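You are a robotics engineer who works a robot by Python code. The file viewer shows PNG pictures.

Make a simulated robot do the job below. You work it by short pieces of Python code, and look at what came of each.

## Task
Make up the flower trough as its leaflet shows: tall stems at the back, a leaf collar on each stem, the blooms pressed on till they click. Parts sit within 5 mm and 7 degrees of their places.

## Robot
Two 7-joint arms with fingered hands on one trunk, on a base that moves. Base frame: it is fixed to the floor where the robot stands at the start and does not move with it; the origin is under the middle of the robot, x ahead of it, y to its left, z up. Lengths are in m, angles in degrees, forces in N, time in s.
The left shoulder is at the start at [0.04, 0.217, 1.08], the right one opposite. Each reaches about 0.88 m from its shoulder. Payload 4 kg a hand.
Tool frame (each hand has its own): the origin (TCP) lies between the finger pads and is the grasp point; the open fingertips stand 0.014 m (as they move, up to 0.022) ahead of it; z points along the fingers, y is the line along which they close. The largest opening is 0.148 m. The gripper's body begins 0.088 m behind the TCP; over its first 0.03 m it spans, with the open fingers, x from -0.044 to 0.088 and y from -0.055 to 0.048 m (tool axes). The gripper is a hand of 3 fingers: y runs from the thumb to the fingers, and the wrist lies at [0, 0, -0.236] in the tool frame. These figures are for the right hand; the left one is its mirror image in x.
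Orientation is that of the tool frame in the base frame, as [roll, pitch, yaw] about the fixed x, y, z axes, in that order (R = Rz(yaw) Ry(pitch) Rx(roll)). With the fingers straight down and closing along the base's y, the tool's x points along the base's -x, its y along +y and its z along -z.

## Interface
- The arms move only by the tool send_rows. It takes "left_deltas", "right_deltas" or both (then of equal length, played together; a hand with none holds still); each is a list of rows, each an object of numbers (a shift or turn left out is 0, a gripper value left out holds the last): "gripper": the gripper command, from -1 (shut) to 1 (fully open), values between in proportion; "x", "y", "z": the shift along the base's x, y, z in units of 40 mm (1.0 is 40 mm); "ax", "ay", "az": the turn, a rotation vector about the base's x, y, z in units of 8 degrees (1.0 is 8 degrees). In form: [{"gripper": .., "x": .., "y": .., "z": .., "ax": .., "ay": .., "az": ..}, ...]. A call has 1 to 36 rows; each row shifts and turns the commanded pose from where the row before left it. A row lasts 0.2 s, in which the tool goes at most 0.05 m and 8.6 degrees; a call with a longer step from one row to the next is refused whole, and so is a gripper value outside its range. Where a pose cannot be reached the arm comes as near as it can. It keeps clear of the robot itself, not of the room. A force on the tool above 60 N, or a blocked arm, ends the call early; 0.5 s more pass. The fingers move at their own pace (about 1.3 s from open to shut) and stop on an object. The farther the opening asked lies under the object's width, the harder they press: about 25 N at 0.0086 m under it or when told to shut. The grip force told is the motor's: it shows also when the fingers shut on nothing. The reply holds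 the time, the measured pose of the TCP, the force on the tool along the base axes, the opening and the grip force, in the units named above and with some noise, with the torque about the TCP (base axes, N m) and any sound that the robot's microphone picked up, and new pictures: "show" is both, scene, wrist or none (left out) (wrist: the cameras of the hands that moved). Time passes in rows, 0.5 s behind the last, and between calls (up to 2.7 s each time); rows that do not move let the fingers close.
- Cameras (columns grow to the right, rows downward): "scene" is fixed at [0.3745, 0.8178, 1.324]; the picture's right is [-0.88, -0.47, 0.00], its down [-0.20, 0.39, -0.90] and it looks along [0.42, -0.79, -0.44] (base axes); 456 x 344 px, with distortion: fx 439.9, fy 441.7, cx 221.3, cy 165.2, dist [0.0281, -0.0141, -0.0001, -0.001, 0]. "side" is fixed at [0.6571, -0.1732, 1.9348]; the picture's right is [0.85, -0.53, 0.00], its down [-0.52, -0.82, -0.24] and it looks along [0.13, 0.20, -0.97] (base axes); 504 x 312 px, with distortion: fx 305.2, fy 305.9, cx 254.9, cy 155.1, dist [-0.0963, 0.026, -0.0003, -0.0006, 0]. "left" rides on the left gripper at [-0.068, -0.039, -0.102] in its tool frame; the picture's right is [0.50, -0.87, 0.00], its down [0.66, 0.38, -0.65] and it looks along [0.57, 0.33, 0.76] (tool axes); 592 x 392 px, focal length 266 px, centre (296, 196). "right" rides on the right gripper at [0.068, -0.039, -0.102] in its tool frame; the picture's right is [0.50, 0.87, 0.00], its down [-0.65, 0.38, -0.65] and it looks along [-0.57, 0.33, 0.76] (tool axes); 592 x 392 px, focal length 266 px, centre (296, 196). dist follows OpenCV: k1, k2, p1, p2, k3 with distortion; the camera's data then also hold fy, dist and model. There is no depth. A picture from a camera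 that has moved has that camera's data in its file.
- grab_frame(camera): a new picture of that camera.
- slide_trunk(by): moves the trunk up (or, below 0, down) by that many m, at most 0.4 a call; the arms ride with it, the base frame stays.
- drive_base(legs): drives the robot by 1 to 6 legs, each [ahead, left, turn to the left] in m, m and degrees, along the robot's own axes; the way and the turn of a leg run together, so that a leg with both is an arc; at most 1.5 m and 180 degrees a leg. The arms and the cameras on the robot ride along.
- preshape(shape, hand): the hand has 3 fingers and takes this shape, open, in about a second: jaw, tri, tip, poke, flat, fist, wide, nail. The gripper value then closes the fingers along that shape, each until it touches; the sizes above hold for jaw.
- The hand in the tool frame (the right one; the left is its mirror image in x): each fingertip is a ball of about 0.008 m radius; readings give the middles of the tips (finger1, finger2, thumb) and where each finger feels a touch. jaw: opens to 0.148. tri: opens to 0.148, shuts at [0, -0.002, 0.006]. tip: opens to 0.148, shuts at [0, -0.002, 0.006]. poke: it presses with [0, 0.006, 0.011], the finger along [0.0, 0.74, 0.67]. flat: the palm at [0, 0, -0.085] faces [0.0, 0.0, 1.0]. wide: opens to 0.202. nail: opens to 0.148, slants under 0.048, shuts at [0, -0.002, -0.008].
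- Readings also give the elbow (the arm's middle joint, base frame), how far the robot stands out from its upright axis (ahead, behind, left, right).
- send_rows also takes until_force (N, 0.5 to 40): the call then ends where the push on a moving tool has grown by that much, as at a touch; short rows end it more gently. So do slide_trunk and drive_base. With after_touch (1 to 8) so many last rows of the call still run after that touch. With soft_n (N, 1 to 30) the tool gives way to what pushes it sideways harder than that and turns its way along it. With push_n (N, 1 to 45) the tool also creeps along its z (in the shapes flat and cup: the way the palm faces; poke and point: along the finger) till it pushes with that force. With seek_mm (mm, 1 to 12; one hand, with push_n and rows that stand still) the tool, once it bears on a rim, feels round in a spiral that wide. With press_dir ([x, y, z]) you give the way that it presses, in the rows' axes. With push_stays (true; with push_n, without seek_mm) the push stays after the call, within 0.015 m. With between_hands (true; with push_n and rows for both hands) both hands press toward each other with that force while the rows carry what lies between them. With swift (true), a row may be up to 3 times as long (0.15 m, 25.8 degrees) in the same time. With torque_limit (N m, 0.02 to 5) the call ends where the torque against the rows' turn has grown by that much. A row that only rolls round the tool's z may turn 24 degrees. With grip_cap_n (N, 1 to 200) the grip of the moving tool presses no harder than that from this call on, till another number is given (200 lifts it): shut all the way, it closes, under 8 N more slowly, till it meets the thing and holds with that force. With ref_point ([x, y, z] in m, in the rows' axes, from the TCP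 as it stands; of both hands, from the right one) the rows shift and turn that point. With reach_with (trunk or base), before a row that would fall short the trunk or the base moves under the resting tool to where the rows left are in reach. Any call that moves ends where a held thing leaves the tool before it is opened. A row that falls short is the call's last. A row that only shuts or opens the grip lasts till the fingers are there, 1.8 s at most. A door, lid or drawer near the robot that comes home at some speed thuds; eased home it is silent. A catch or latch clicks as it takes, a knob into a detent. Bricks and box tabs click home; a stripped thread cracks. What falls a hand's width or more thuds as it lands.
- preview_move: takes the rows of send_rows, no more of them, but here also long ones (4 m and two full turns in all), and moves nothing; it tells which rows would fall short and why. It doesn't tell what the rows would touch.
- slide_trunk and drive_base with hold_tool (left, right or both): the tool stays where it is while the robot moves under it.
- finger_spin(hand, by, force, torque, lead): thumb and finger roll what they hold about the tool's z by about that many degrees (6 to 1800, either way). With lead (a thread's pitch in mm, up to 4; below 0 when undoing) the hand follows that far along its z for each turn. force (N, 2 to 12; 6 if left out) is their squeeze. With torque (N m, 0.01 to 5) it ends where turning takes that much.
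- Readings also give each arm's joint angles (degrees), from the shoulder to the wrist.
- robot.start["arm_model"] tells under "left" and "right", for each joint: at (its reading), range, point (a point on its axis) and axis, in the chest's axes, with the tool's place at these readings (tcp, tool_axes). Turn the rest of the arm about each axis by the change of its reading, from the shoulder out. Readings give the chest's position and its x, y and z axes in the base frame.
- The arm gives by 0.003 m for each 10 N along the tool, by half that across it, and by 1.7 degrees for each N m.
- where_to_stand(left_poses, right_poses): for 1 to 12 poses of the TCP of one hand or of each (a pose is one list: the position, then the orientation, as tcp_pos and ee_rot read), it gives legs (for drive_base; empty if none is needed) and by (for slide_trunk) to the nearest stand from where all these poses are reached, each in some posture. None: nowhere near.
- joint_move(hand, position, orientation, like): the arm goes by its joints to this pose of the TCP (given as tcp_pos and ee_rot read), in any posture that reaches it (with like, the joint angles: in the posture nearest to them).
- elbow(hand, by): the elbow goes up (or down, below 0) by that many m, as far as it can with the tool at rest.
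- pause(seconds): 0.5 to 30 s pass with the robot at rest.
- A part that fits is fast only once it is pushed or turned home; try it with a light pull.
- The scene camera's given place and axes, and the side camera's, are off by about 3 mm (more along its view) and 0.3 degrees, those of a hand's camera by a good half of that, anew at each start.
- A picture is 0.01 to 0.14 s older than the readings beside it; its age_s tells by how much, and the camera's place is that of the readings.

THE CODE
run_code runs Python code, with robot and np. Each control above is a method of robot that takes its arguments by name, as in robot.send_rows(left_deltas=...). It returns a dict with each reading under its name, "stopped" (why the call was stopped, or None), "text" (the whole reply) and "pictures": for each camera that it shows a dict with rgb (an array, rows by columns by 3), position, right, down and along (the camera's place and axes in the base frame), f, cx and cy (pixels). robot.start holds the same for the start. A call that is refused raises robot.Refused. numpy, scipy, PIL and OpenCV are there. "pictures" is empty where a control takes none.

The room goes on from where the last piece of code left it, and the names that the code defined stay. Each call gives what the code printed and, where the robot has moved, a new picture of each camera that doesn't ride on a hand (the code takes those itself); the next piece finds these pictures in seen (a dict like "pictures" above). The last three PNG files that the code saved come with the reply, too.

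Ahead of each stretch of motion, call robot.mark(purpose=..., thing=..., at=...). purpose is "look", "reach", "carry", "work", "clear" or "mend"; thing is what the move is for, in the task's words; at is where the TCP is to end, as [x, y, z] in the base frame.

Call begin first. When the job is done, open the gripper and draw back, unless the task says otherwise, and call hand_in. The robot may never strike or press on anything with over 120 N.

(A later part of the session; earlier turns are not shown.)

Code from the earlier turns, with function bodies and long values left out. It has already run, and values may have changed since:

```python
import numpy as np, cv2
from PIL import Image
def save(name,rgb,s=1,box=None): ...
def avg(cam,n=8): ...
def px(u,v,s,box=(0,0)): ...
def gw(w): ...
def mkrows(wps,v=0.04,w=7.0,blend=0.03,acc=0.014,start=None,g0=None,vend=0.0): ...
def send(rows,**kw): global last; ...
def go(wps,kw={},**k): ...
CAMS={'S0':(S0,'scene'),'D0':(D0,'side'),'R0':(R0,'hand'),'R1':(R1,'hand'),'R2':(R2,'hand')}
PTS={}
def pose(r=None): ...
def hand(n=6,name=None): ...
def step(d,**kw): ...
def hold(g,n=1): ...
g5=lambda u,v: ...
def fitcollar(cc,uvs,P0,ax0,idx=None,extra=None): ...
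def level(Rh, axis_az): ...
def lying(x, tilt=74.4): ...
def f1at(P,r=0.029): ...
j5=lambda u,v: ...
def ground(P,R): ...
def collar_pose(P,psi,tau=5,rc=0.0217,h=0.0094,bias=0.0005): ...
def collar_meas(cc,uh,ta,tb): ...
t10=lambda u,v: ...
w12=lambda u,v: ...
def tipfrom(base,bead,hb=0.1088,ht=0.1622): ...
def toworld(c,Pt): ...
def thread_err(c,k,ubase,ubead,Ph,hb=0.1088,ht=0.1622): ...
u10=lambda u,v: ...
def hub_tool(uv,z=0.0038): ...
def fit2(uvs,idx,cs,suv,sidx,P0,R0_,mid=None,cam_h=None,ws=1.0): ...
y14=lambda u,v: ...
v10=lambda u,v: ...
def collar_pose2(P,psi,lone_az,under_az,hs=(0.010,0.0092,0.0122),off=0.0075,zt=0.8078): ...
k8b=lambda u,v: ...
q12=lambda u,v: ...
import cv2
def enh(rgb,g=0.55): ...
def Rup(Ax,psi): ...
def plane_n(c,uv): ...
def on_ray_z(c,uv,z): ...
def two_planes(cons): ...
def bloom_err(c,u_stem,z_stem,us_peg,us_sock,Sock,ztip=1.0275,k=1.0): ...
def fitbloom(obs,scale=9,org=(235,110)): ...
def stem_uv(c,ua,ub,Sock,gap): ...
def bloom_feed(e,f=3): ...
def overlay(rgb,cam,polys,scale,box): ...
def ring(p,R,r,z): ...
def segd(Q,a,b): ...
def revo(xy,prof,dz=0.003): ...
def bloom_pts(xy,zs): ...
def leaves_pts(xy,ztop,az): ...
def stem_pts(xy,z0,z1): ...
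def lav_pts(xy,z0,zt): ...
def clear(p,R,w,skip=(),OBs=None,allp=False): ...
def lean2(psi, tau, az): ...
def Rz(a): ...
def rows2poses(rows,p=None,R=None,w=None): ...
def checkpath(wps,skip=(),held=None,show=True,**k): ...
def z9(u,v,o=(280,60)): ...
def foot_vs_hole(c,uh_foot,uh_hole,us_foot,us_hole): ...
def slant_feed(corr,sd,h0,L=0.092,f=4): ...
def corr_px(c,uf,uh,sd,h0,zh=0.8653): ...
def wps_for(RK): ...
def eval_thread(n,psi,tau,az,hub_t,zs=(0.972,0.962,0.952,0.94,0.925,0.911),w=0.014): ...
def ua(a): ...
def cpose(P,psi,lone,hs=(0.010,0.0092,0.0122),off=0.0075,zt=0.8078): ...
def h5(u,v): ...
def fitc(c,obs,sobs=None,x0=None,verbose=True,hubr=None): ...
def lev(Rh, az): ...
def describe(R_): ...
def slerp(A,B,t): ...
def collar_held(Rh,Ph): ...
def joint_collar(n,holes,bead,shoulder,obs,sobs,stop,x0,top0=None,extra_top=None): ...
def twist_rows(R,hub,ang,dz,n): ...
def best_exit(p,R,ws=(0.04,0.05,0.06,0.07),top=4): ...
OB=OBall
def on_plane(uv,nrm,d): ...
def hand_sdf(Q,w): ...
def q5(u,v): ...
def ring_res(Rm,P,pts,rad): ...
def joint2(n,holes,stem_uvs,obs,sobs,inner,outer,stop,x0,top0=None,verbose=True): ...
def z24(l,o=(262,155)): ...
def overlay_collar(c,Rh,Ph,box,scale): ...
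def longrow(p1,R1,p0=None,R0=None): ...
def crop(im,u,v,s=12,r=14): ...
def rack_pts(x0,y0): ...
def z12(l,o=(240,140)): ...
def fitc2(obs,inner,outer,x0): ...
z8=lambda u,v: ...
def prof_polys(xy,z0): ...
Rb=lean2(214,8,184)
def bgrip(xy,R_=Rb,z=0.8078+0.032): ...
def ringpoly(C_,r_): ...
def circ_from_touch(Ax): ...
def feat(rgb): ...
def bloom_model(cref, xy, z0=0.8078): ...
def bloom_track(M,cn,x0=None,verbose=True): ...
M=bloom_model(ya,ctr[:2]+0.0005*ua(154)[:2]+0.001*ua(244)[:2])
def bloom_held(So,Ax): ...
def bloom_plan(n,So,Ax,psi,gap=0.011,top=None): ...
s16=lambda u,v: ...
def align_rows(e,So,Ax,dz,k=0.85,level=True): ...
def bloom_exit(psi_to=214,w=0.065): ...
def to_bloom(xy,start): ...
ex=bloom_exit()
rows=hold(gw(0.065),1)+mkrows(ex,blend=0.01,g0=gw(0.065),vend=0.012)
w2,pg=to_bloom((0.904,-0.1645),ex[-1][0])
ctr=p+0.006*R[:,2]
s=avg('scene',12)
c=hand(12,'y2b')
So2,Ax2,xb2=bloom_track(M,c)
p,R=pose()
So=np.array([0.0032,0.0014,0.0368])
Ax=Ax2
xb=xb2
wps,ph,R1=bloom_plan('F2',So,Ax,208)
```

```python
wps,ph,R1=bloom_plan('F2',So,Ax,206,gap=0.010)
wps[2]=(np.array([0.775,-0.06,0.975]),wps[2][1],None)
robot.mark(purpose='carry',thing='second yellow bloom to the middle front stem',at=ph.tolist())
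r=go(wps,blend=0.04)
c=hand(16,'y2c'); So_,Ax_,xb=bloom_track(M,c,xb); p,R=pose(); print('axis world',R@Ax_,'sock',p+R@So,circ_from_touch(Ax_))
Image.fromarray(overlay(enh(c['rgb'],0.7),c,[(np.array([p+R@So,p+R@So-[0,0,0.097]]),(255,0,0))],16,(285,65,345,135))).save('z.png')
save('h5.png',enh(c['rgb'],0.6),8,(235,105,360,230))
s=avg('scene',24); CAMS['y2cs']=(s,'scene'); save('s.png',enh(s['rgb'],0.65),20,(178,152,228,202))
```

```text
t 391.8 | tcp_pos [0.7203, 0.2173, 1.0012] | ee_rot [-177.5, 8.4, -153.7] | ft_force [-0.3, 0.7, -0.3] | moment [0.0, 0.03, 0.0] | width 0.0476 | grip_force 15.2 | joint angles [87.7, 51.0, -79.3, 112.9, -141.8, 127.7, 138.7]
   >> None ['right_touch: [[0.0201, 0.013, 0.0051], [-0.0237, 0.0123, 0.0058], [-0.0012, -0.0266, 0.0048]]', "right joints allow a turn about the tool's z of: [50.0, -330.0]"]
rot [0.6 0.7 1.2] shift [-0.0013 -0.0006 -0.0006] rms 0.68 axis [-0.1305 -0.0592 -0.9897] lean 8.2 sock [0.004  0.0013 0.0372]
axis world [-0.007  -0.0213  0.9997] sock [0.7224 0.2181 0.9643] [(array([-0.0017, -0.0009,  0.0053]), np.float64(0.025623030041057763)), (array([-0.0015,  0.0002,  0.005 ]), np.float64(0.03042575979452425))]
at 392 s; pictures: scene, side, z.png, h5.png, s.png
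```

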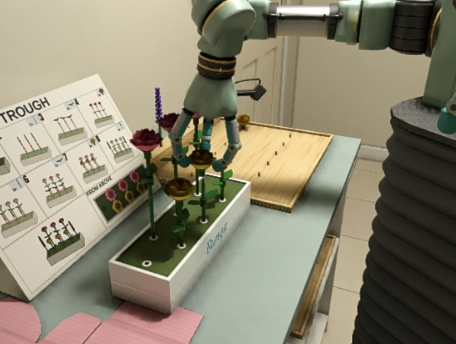

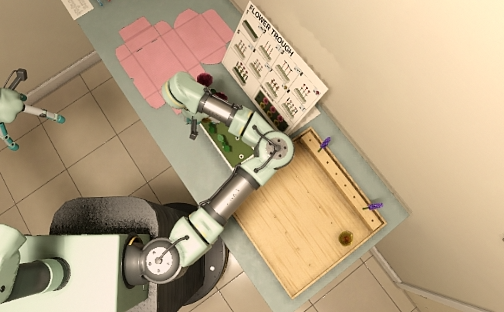

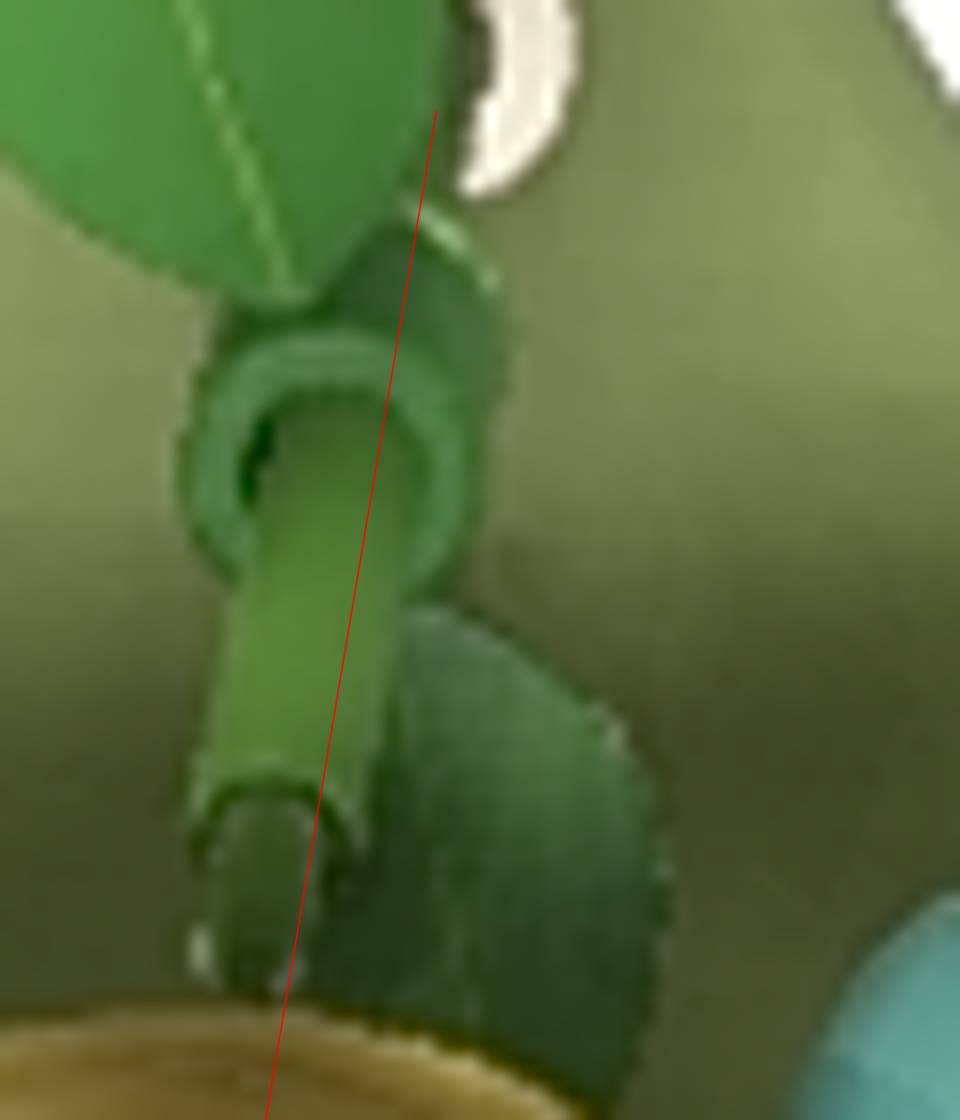

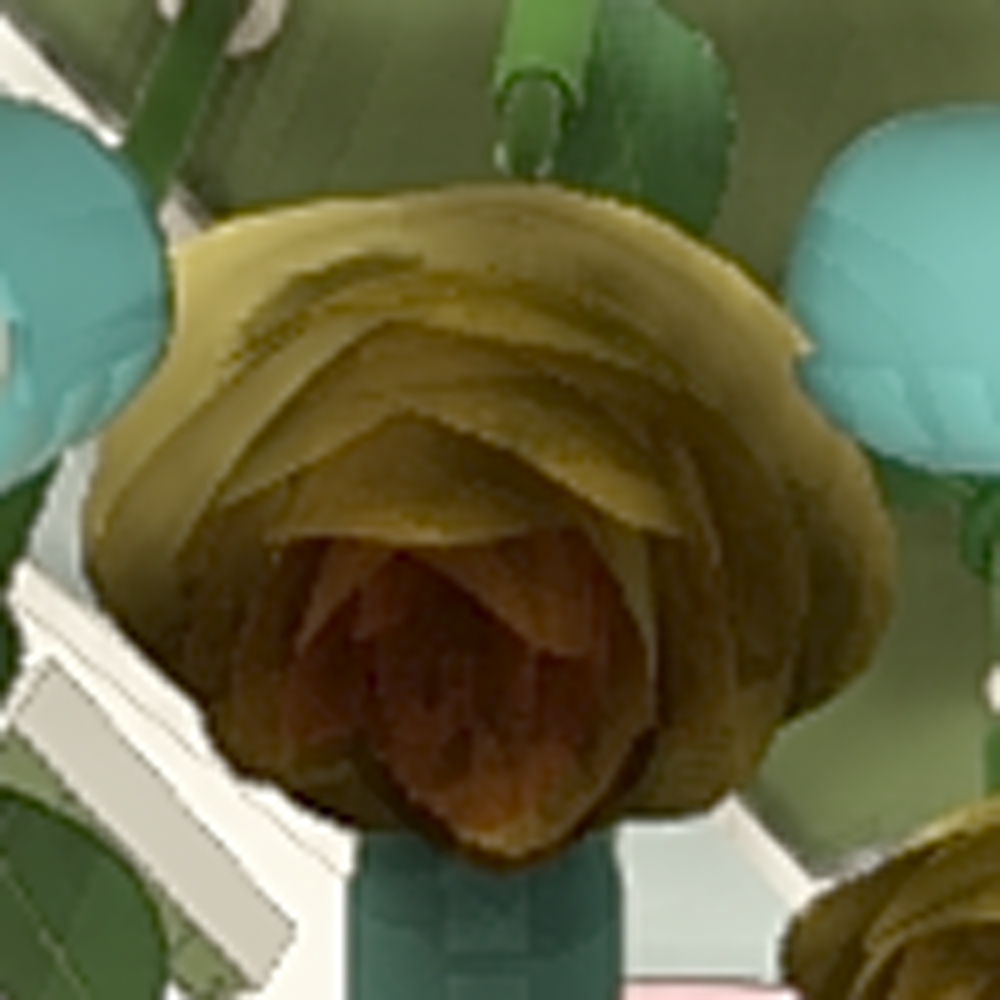

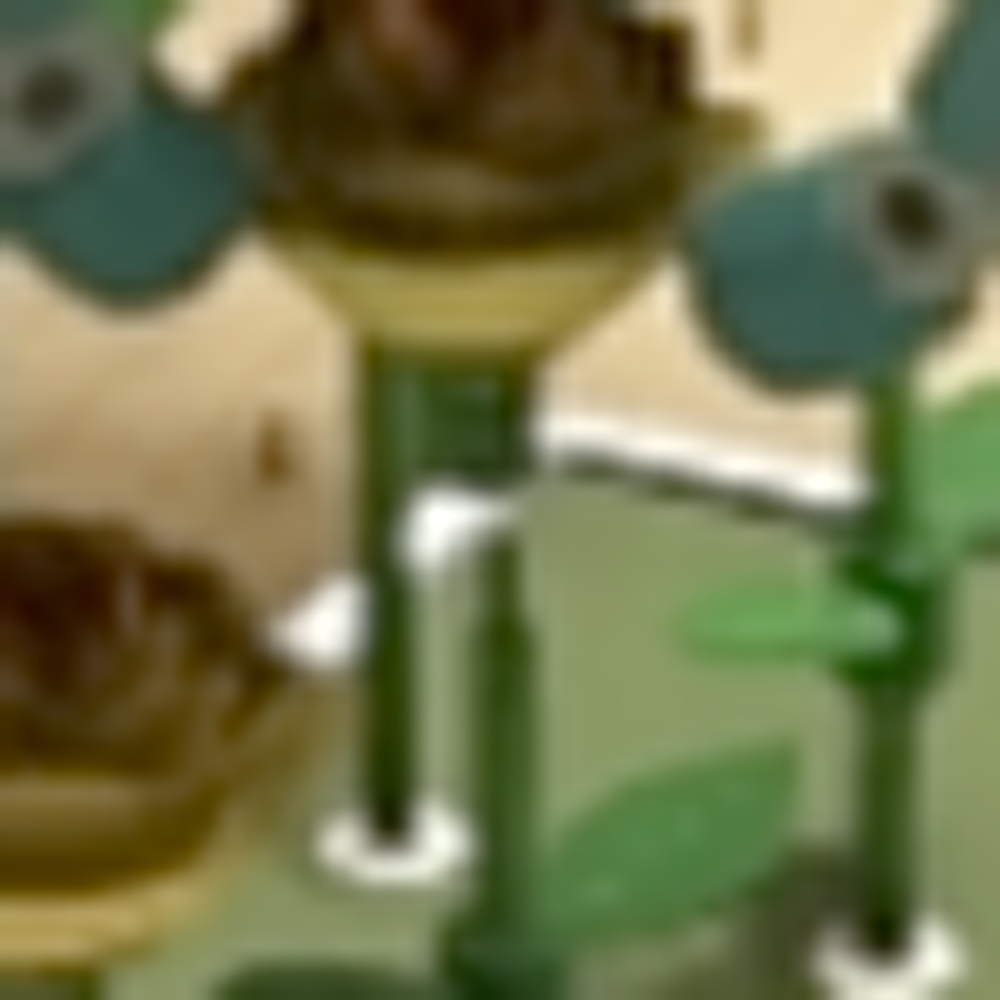

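```python
So=So+0.0003*np.array([0.5,0.866,0]); Ax=(Ax+Ax_)/2; Ax/=np.linalg.norm(Ax)
s20=lambda u,v:px(u,v,20,(178,152))
e=bloom_err(c,px(250,960,16,(285,65)),None,s20(499.5,545),s20(470,475),So); print(e)
r=send(align_rows(e,So,Ax,-0.006),until_force=2)
c=hand(16,'y2d'); p,R=pose()
Image.fromarray(overlay(enh(c['rgb'],0.7),c,[(np.array([p+R@So,p+R@So-[0,0,0.092]]),(255,0,0))],16,(285,65,345,135))).save('z.png')
s=avg('scene',24); CAMS['y2ds']=(s,'scene'); save('s.png',enh(s['rgb'],0.6),28,(186,164,220,200))
```

```text
peg [0.7223 0.2157] 0.9528146522469529 socket [0.7231 0.2194] 0.9612981694153269 model [0.7221 0.2183 0.9643] angle 72.61215040729813
[-0.0008 -0.0037 -0.0085]
t 392.8 | tcp_pos [0.7196, 0.2144, 0.9953] | ee_rot [-176.6, 7.8, -153.5] | ft_force [-0.4, -0.8, 0.9] | moment [-0.02, 0.01, 0.0] | width 0.0476 | grip_force 15.3 | joint angles [87.2, 51.0, -79.6, 112.9, -141.8, 127.7, 138.6]
   >> None ['right_touch: [[0.0202, 0.0133, 0.0048], [-0.025, 0.0118, 0.0049], [-0.0007, -0.0265, 0.0047]]', "right joints allow a turn about the tool's z of: [50.0, -330.0]"]
at 393 s; pictures: scene, side, z.png, s.png
```

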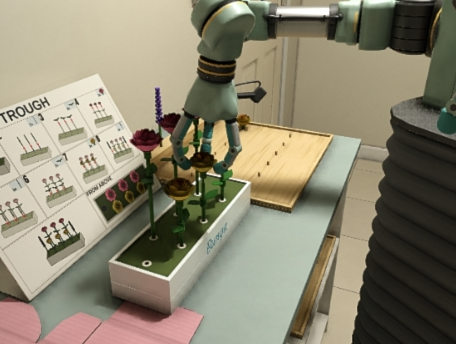

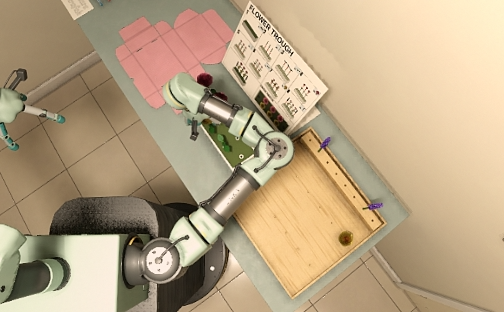

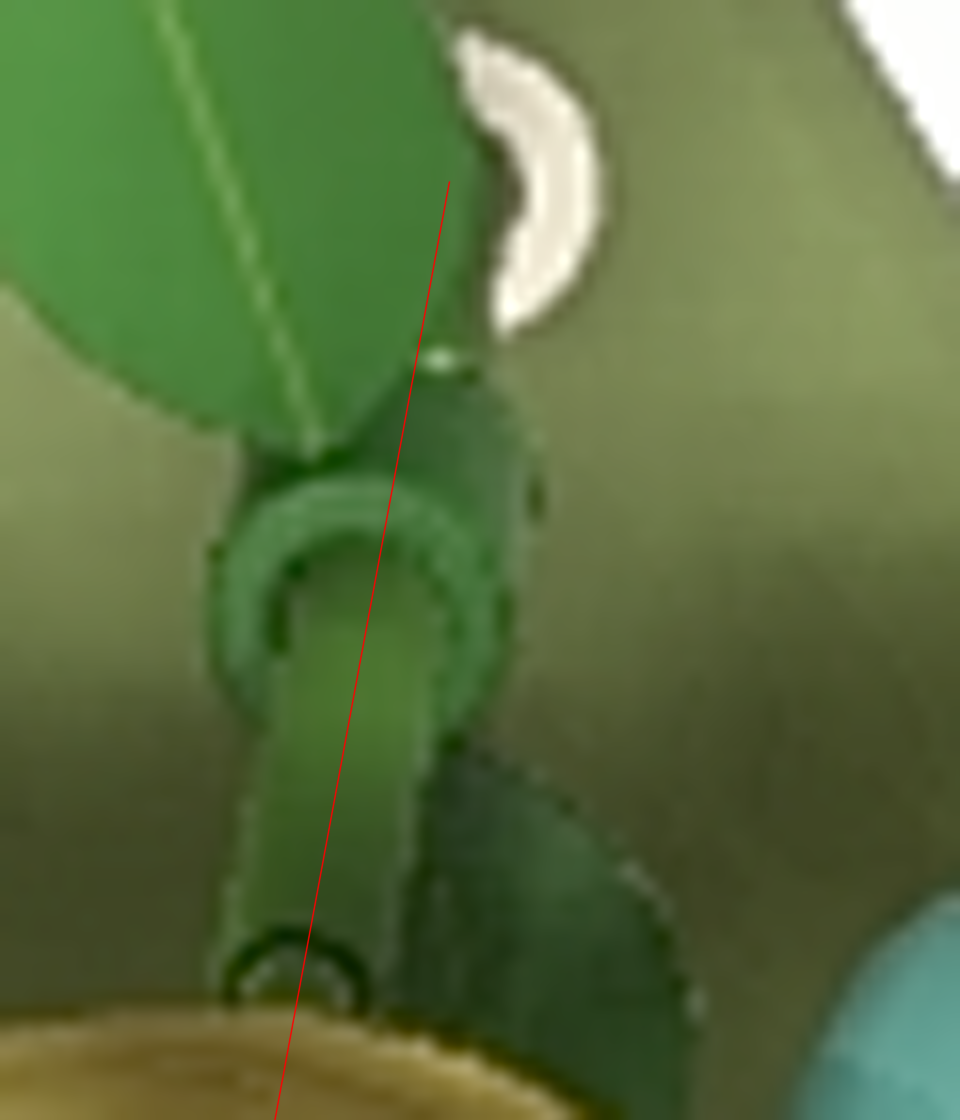

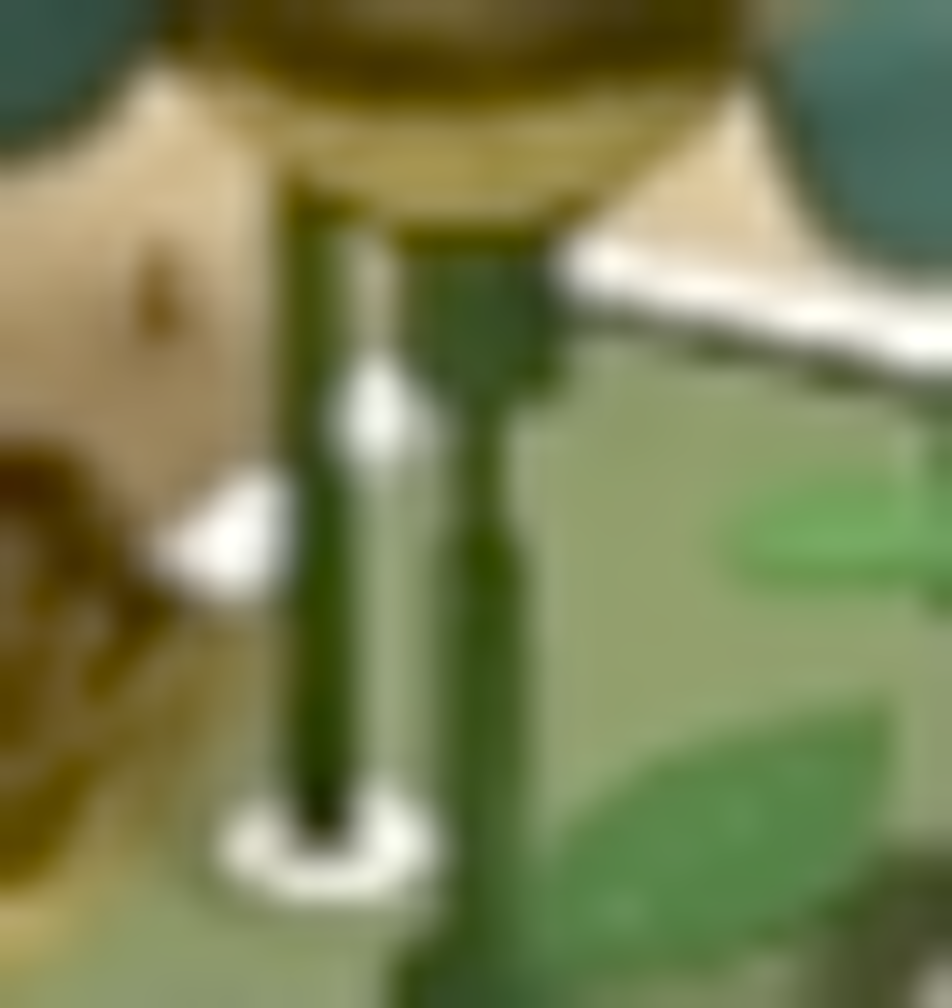

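```python
p,R=pose()
robot.mark(purpose='work',thing='second yellow bloom (press till it clicks)',at=(p+[0,0,-0.013]).tolist())
r=send([step([0.0001,0.0001,-0.0015])]+[step([0,0,-0.002])]*8,until_force=3.5)
s_before=avg('scene',12); save('s.png',enh(s_before['rgb'],0.6),20,(178,158,228,208))
p,R=pose(); print('socket',(p+R@So))
```

```text
t 395.0 | tcp_pos [0.7186, 0.2141, 0.9835] | ee_rot [-176.8, 7.8, -153.5] | ft_force [-1.1, 1.1, 1.4] | moment [0.08, 0.02, -0.02] | width 0.0474 | grip_force 14.8 | joint angles [85.5, 51.2, -79.5, 113.3, -142.5, 126.4, 139.5]
   >> stopped in row 9 (right hand): the force on the tool changed by as much as was asked; the commanded pose now lies on the row's line, as far along as the tool got ['right_touch: [[0.0196, 0.0119, 0.0051], [-0.024, 0.0129, 0.0054], [-0.0011, -0.0264, 0.0046]]', "right joints allow a turn about the tool's z of: [50.0, -330.0]", 'heard: snap', "stopped in row 9 (right hand): the force on the tool changed by as much as was asked; the commanded pose now lies on the row's line, as far along as the tool got"]
socket [0.7203 0.2145 0.9466]
at 395 s; pictures: scene, side, s.png
```

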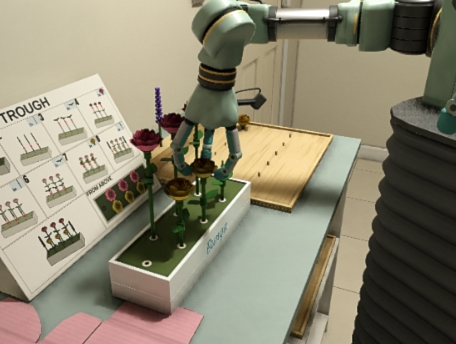

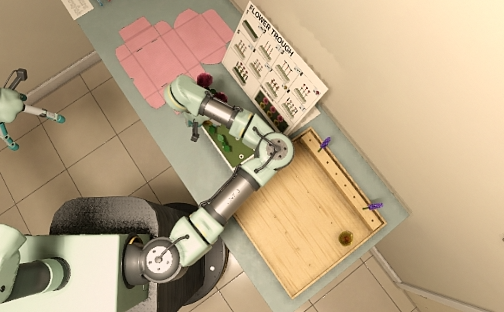

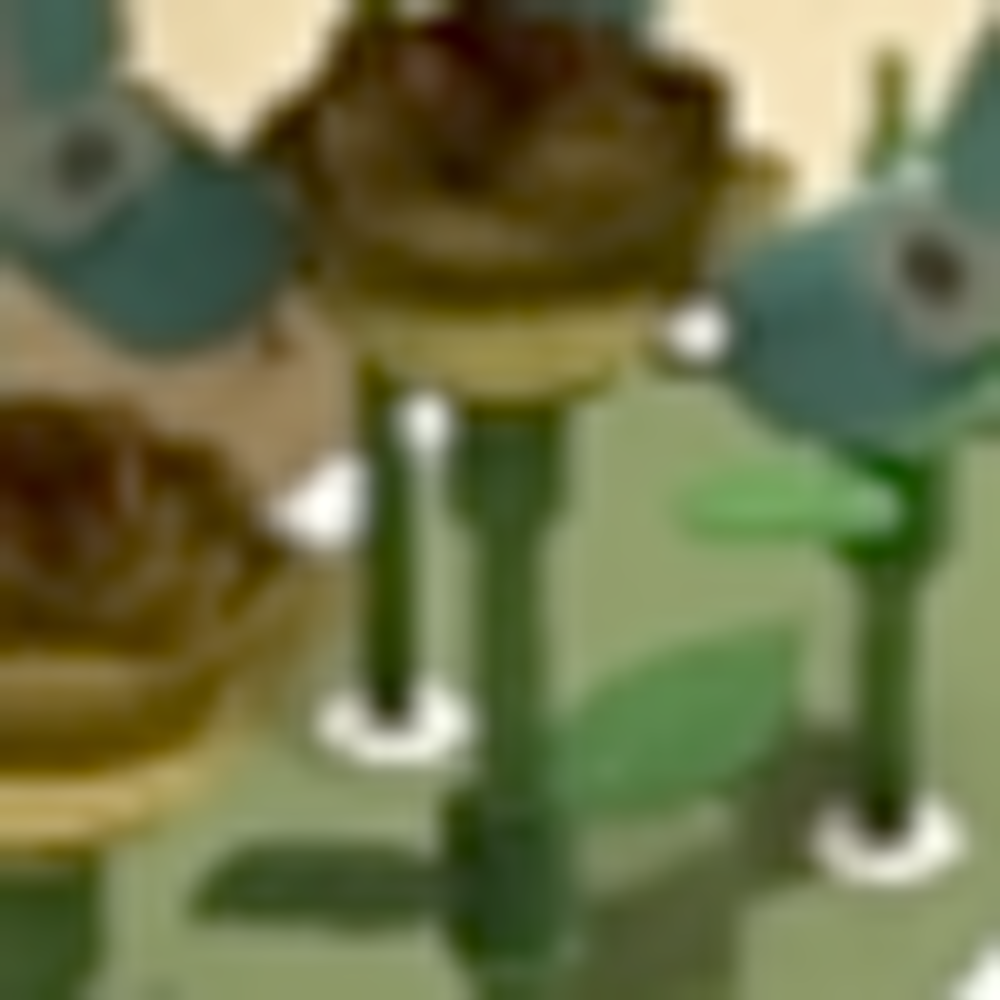

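```python
p,R=pose()
robot.mark(purpose='work',thing='second yellow bloom (light pull)',at=(p+[0,0,0.004]).tolist())
r=send([step([0,0.0004,0.002]),step([0,0.0002,0.002])],until_force=5)
s=avg('scene',12); bx=(178,158,228,232)
Image.fromarray(np.hstack([cv2.resize(enh(k['rgb'],0.65)[bx[1]:bx[3],bx[0]:bx[2]],None,fx=12,fy=12,interpolation=cv2.INTER_CUBIC) for k in (s_before,s)])).save('s.png')
```

```text
t 396.0 | tcp_pos [0.719, 0.2155, 0.9883] | ee_rot [-176.9, 7.8, -153.7] | ft_force [0.3, 1.8, 0.0] | moment [0.01, -0.01, 0.0] | width 0.0474 | grip_force 15.1 | joint angles [86.0, 51.1, -79.5, 113.1, -142.3, 126.9, 139.2]
   >> None ['right_touch: [[0.0193, 0.0129, 0.0051], [-0.0241, 0.0121, 0.0052], [-0.001, -0.0258, 0.0045]]', "right joints allow a turn about the tool's z of: [50.0, -330.0]"]
at 396 s; pictures: scene, side, s.png
```

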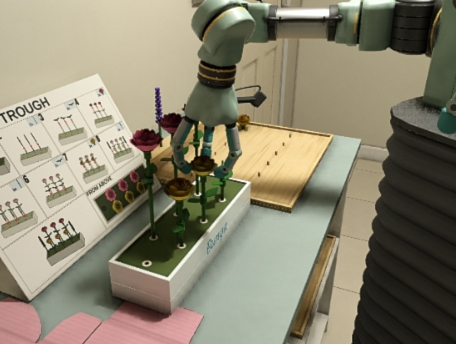

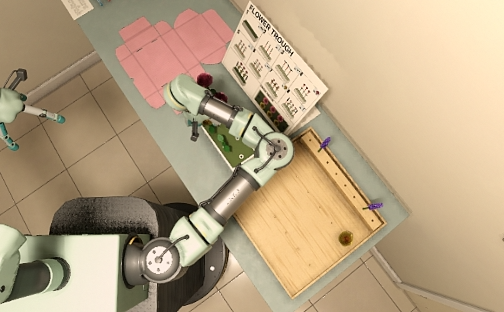

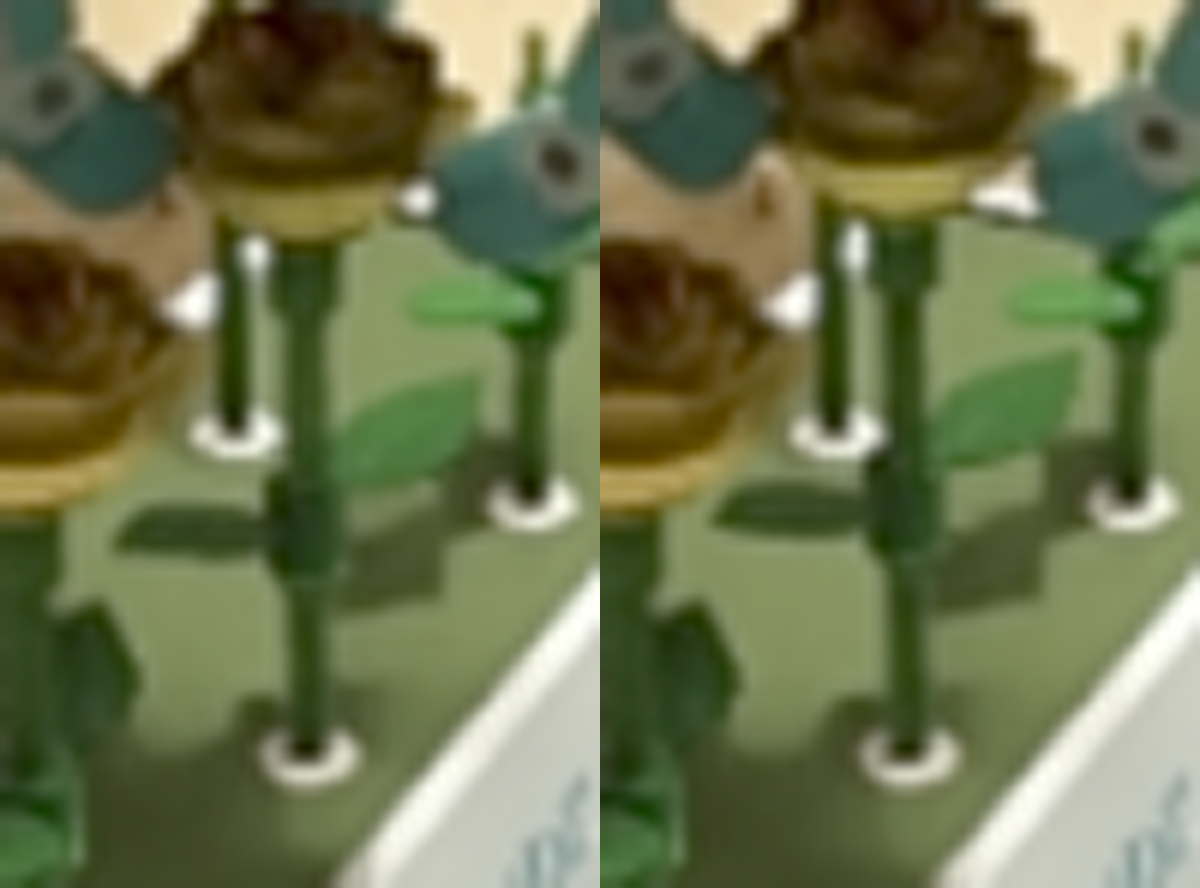

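```python
p,R=pose()
robot.mark(purpose='work',thing='second yellow bloom (press the stem home)',at=(p+[0,0,-0.005]).tolist())
r=send([step([0,0,-0.002])]+[step([0,0,-0.0015])]*4,until_force=3.5)
def ybl(n): return revo(PTS[n][:2],[(0.0057,0.944),(0.0057,0.956),(0.025,0.968),(0.025,0.982),(0.016,0.99),(0.001,0.99)])
OB['yF2']=ybl('F2'); OB['Y3']=bloom_pts((0.9168,-0.373),0.8078)
ex=bloom_exit(psi_to=208); ex[-1]=(ex[-1][0]+[0,-0.008,0],)+ex[-1][1:]
rows=hold(gw(0.065),1)+mkrows(ex,blend=0.01,g0=gw(0.065),vend=0.012)
pg=bgrip((0.9168,-0.373))
w2=[(np.array([0.69,0.06,1.018]),Rb,gw(0.066)),(np.array([0.80,-0.17,0.96]),Rb,gw(0.066)),(pg+[-0.006,0.008,0.055],Rb,gw(0.066)),(pg+[0,0,0.025],Rb,None,0.02),(pg,Rb,None,0.01)]
rows2=mkrows(w2,start=(ex[-1][0],ex[-1][1]),g0=gw(0.065),blend=0.05)
cl=[(clear(a,b,w),np.round(a,3).tolist()) for a,b,w in rows2poses(rows+rows2)]; print(len(rows),len(rows2),cl[:12]); print(sorted(cl[12:])[:3])
print(robot.preview_move(right_deltas=rows+rows2)['text'][:250])
```

```text
t 397.7 | tcp_pos [0.721, 0.2157, 0.9828] | ee_rot [-176.9, 7.8, -153.7] | ft_force [0.1, 0.5, 2.9] | moment [-0.01, 0.0, -0.01] | width 0.0479 | grip_force 14.7 | joint angles [85.4, 51.1, -79.5, 113.0, -142.5, 126.4, 139.4]
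   >> stopped in row 5 (right hand): the force on the tool changed by as much as was asked; the commanded pose now lies on the row's line, as far along as the tool got ['right_touch: [[0.0195, 0.0136, 0.0053], [-0.0258, 0.0125, 0.0045], [-0.0014, -0.0256, 0.0051]]', "right joints allow a turn about the tool's z of: [50.0, -330.0]", "stopped in row 5 (right hand): the force on the tool changed by as much as was asked; the commanded pose now lies on the row's line, as far along as the tool got"]
5 22 [((5.5, 'yF2', 'f1'), [0.721, 0.216, 0.983]), ((6.1, 'yF2', 'f1'), [0.72, 0.216, 0.991]), ((8.6, 'pinkB1', 'f2'), [0.718, 0.216, 1.005]), ((20.2, 'yF2', 'f2'), [0.705, 0.209, 1.019]), ((26.5, 'yF2', 'f2'), [0.691, 0.2, 1.028]), ((25.6, 'pinkB2', 'f2'), [0.691, 0.191, 1.027]), ((23.4, 'pinkB2', 'f2'), [0.691, 0.168, 1.026]), ((35.1, 'pinkB2', 'f2'), [0.691, 0.132, 1.023]), ((32.1, 'pinkB3', 'f2'), [0.691, 0.092, 1.02]), ((31.1, 'pinkB3', 'f2'), [0.697, 0.054, 1.015]), ((41.7, 'pinkB3', 'f2'), [0.71, 0.018, 1.007]), ((64.3, 'pinkB3', 'f2'), [0.727, -0.017, 0.999])]
[((4.8, 'Y3', 'f1'), [0.916, -0.373, 0.846]), ((4.8, 'Y3', 'f1'), [0.916, -0.373, 0.853]), ((6.6, 'Y3', 'f1'), [0.916, -0.373, 0.863])]
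every row is in reach
right fingertips at the last pose, as now bent (base frame): [[0.886, -0.375, 0.836], [0.929, -0.345, 0.842], [0.932, -0.399, 0.842]]
at 398 s; pictures: scene, side
```

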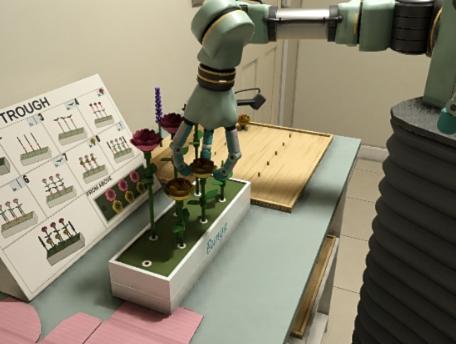

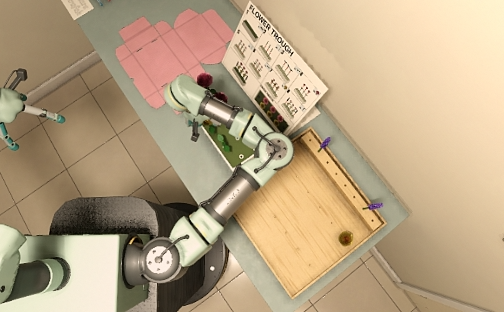

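```python
robot.mark(purpose='clear',thing='second yellow bloom',at=ex[-1][0].tolist())
r=send(rows)
robot.mark(purpose='reach',thing='third yellow bloom',at=pg.tolist())
r=go(w2,blend=0.05)
c=hand(12,'y3a'); p,R=pose(); ctr=p+0.006*R[:,2]
Image.fromarray(overlay(enh(c['rgb'],0.7),c,[(ringpoly(ctr,0.024),(0,255,255)),(ringpoly(ctr+[0,0,0.012],0.002),(255,0,255))],5,(195,90,395,270))).save('o1.png')
s=avg('scene',12); CAMS['s_y2']=(s,'scene'); save('s.png',enh(s['rgb'],0.7),7,(125,125,265,270))
save('h.png',enh(c['rgb'],0.7),2)
```

```text
t 400.1 | tcp_pos [0.6898, 0.1987, 1.0277] | ee_rot [-176.9, 7.9, -151.7] | ft_force [-0.4, 0.0, 0.7] | moment [-0.03, 0.0, 0.0] | width 0.0658 | grip_force 0.2 | joint angles [91.1, 50.6, -78.3, 119.0, -139.6, 132.9, 140.4]
   >> None ["right joints allow a turn about the tool's z of: [50.0, -330.0]"]
t 405.1 | tcp_pos [0.9169, -0.3751, 0.8452] | ee_rot [-175.6, 6.9, -145.8] | ft_force [-0.8, -0.2, -0.2] | moment [0.01, 0.01, -0.03] | width 0.0659 | grip_force 0.1 | joint angles [92.4, 124.6, -111.6, 86.0, -113.7, 73.6, 58.5]
   >> None ["right joints allow a turn about the tool's z of: [140.0, -230.0]"]
at 405 s; pictures: scene, side, o1.png, s.png, h.png
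```

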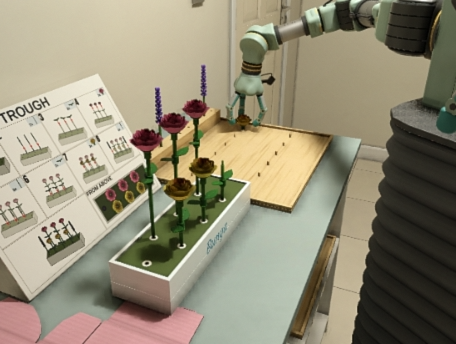

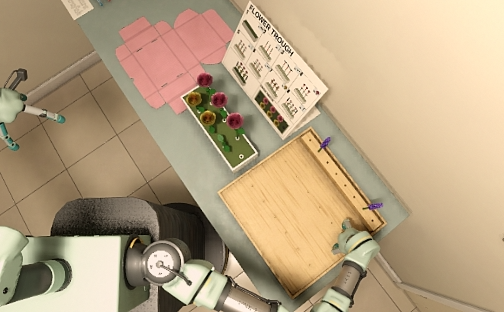

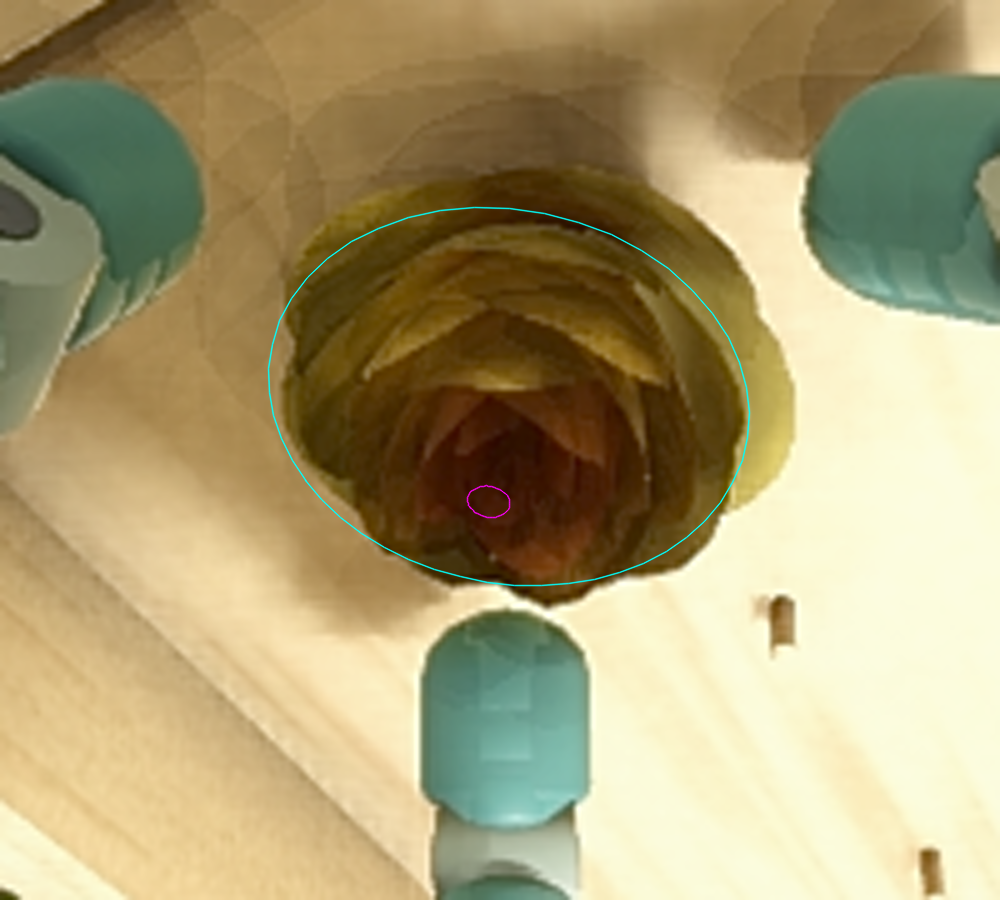

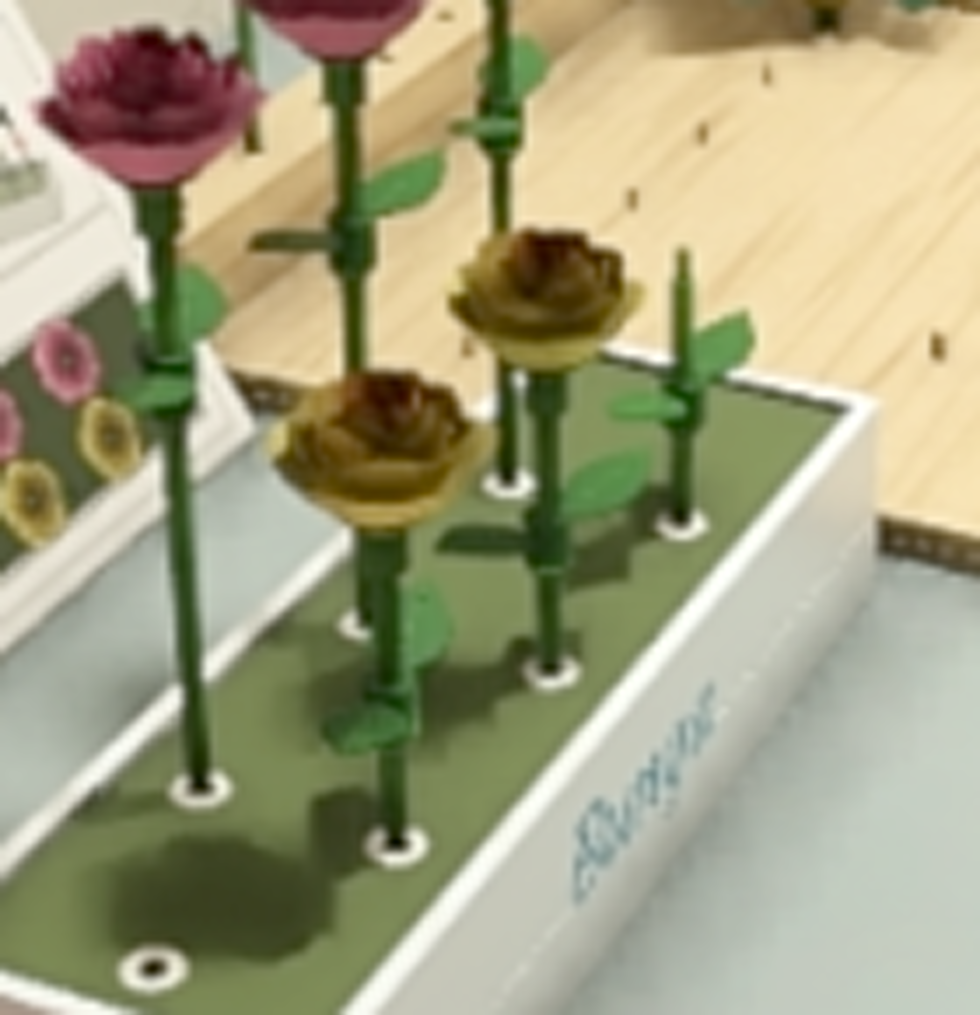

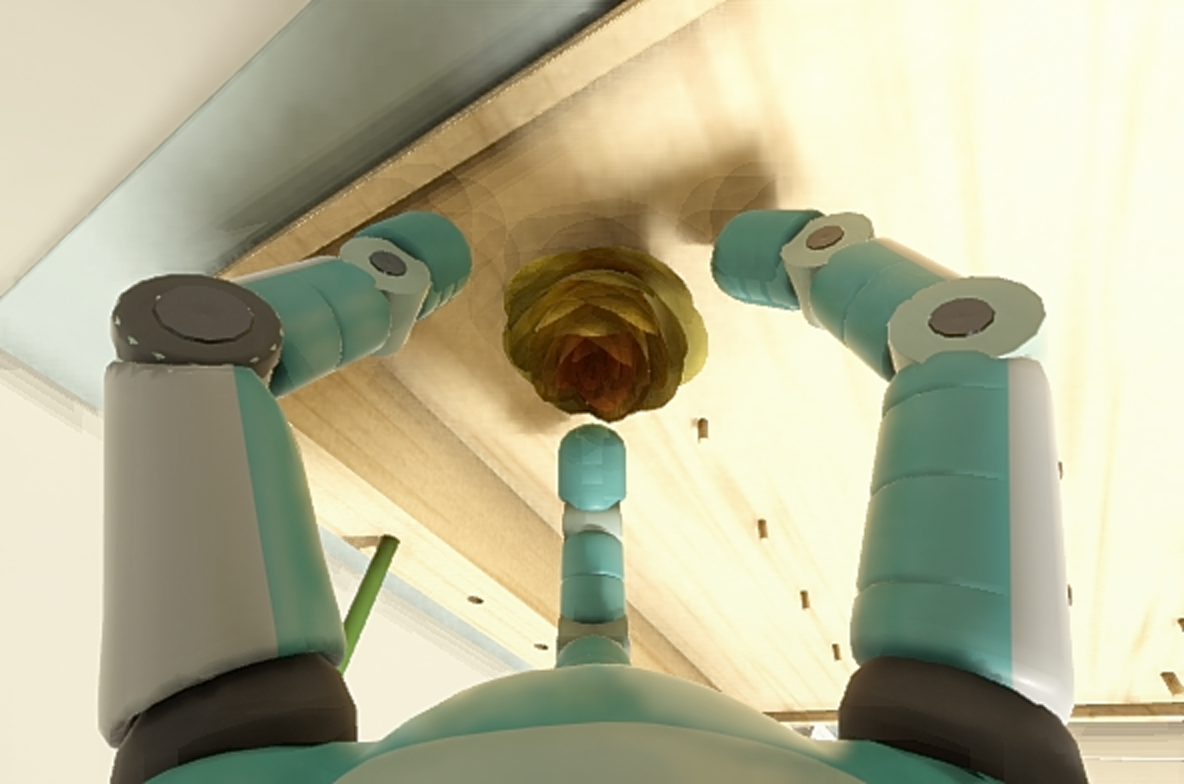

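```python
r=send([step([-0.0017,0.001,0.0005]),dict(gripper=-1),dict(gripper=-1)],grip_cap_n=15)
c=hand(12,'y3b'); save('h5.png',enh(c['rgb'],0.6),8,(235,105,360,230))
So3,Ax3,xb=bloom_track(M,c); p,R=pose(); cf=circ_from_touch(Ax3); print('axis world',R@Ax3,cf)
del OB['Y3']
Ax=Ax3; ctr_=(cf[0][0]+cf[1][0])/2; So=ctr_-0.0322*Ax; print(So)
print([(psi,clear(np.r_[PTS['F3'][:2],0.944]-Rup(Ax,psi)@So,Rup(Ax,psi),0.05,skip=('stemF3',))) for psi in (204,208,212,228,232,236)])
wps,ph,R1=bloom_plan('F3',So,Ax,207,gap=0.010)
wps[2]=(np.array([0.80,-0.15,0.965]),wps[2][1],None); wps[3]=(np.array([0.70,0.06,1.012]),R1,None)
res=checkpath(wps,held=bloom_held(So,Ax),blend=0.04)
```

```text
t 407.4 | tcp_pos [0.9137, -0.3729, 0.8461] | ee_rot [-175.6, 6.9, -145.8] | ft_force [1.1, -0.2, 0.4] | moment [-0.04, -0.06, 0.02] | width 0.0474 | grip_force 15.1 | joint angles [92.2, 125.0, -111.6, 86.9, -114.0, 73.5, 59.2]
   >> None ['right_mean force: [0.36, -0.15, 0.12]', 'right_touch: [[0.0198, 0.0119, 0.0038], [-0.0236, 0.0125, 0.0048], [-0.0004, -0.0266, 0.0047]]', "right joints allow a turn about the tool's z of: [140.0, -230.0]"]
rot [-0.8  1.8  1.3] shift [-0.0004 -0.0016 -0.0015] rms 0.64 axis [-0.1494 -0.0847 -0.9851] lean 9.9 sock [0.0055 0.001  0.0361]
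axis world [0.0294 0.0093 0.9995] [(array([-0.0022, -0.0012,  0.0046]), np.float64(0.025369298728040175)), (array([-0.0022, -0.    ,  0.0058]), np.float64(0.030559313694129536))]
[0.0026 0.0021 0.0369]
[(204, (6.7, 'leafB3', 'f2')), (208, (9.0, 'leafB2', 'f2')), (212, (10.9, 'leafB2', 'f2')), (228, (8.7, 'yF2', 'f2')), (232, (8.0, 'yF2', 'f2')), (236, (7.4, 'yF2', 'f2'))]
22 rows; worst: [([0.713, 0.105, 1.007], (12.2, 'pinkB3', 'f2'), 26), ([0.724, 0.131, 1.0], (12.8, 'leafB3', 'f2'), 9), ([0.708, 0.086, 1.009], (14.0, 'pinkB3', 'f2'), 43)]
held worst [([0.724, 0.131, 1.0], (12.8, 'leafB3', 'f2'), 9), ([0.721, 0.13, 1.003], (15.4, 'pinkB2', 'f2'), 12)]
every row is in reach
right fingertips at the last pose, as now bent (base frame): [[0.697, 0.132, 0.989], [0.743, 0.159, 0.997], [0.739, 0.104, 0.996]]
at 407 s; pictures: scene, side, h5.png
```

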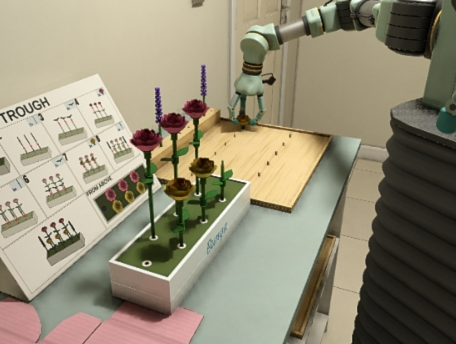

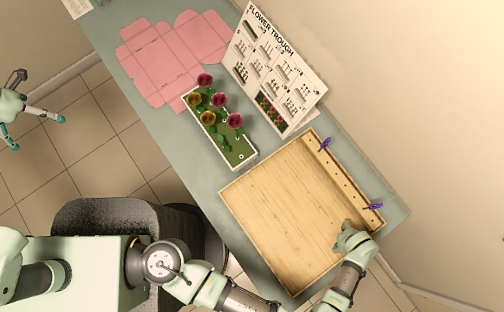

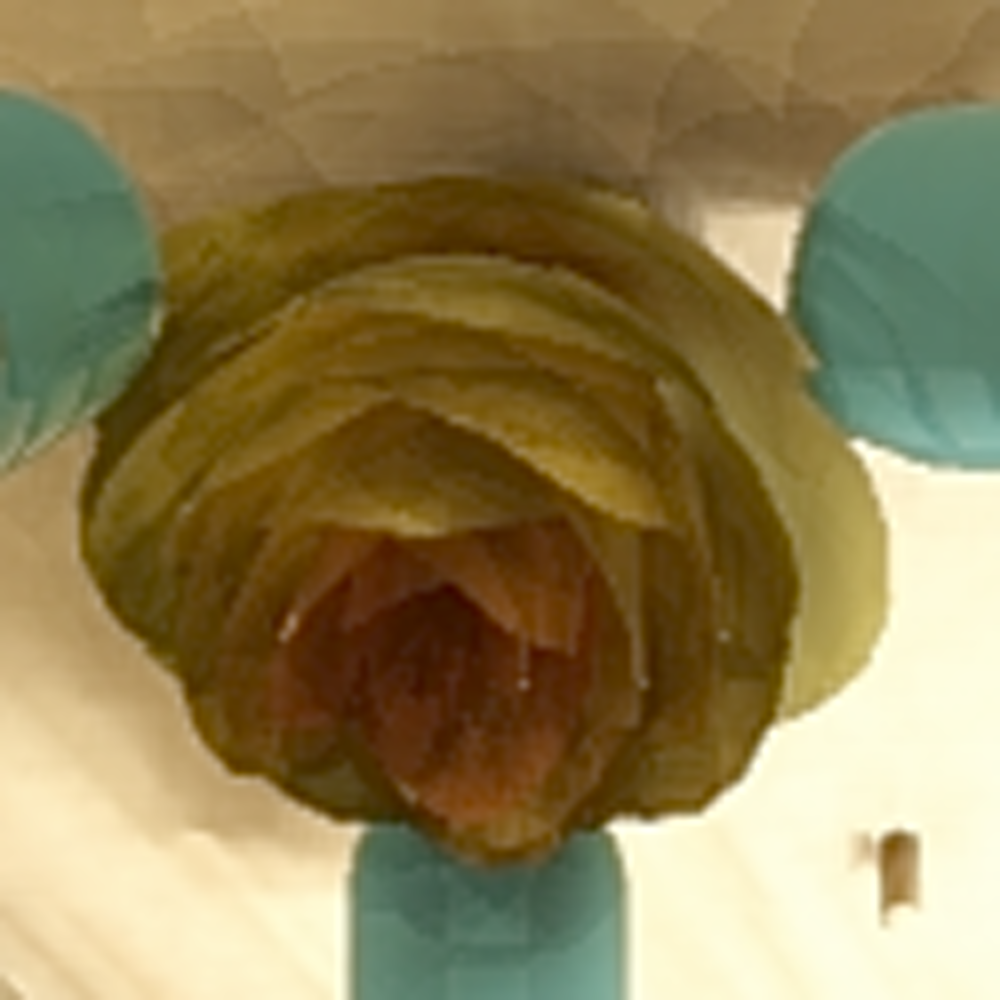

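```python
wps[3]=(np.array([0.695,0.06,1.012]),R1,None)
robot.mark(purpose='carry',thing='third yellow bloom to the right front stem',at=ph.tolist())
r=go(wps,blend=0.04)
c=hand(16,'y3c'); So_,Ax_,xb=bloom_track(M,c,xb); p,R=pose(); print('axis world',R@Ax_,'sock',p+R@So,circ_from_touch(Ax_))
Image.fromarray(overlay(enh(c['rgb'],0.7),c,[(np.array([p+R@So,p+R@So-[0,0,0.097]]),(255,0,0))],16,(285,65,345,135))).save('z.png')
save('h5.png',enh(c['rgb'],0.6),8,(235,105,360,230))
s=avg('scene',24); CAMS['y3cs']=(s,'scene'); save('s.png',enh(s['rgb'],0.65),20,(197,132,247,182))
```

```text
t 412.3 | tcp_pos [0.7236, 0.1324, 1.0003] | ee_rot [-175.0, 8.5, -152.1] | ft_force [-0.4, 0.1, -0.8] | moment [-0.02, -0.02, -0.02] | width 0.0471 | grip_force 14.8 | joint angles [85.1, 62.3, -76.4, 126.7, -142.8, 131.8, 137.0]
   >> None ['right_touch: [[0.0202, 0.0121, 0.0027], [-0.0237, 0.0124, 0.0048], [-0.0016, -0.0262, 0.0049]]', "right joints allow a turn about the tool's z of: [50.0, -330.0]"]
rot [-1.5  1.9  1.9] shift [-0.0013 -0.0016 -0.0011] rms 0.69 axis [-0.1498 -0.0977 -0.9839] lean 10.3 sock [0.0046 0.0015 0.0365]
axis world [ 0.0072 -0.0093  0.9999] sock [0.7267 0.1328 0.9633] [(array([-0.0019, -0.0007,  0.0042]), np.float64(0.025416721427680835)), (array([-0.003 , -0.0012,  0.0052]), np.float64(0.029707586783798538))]
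at 412 s; pictures: scene, side, z.png, h5.png, s.png
```

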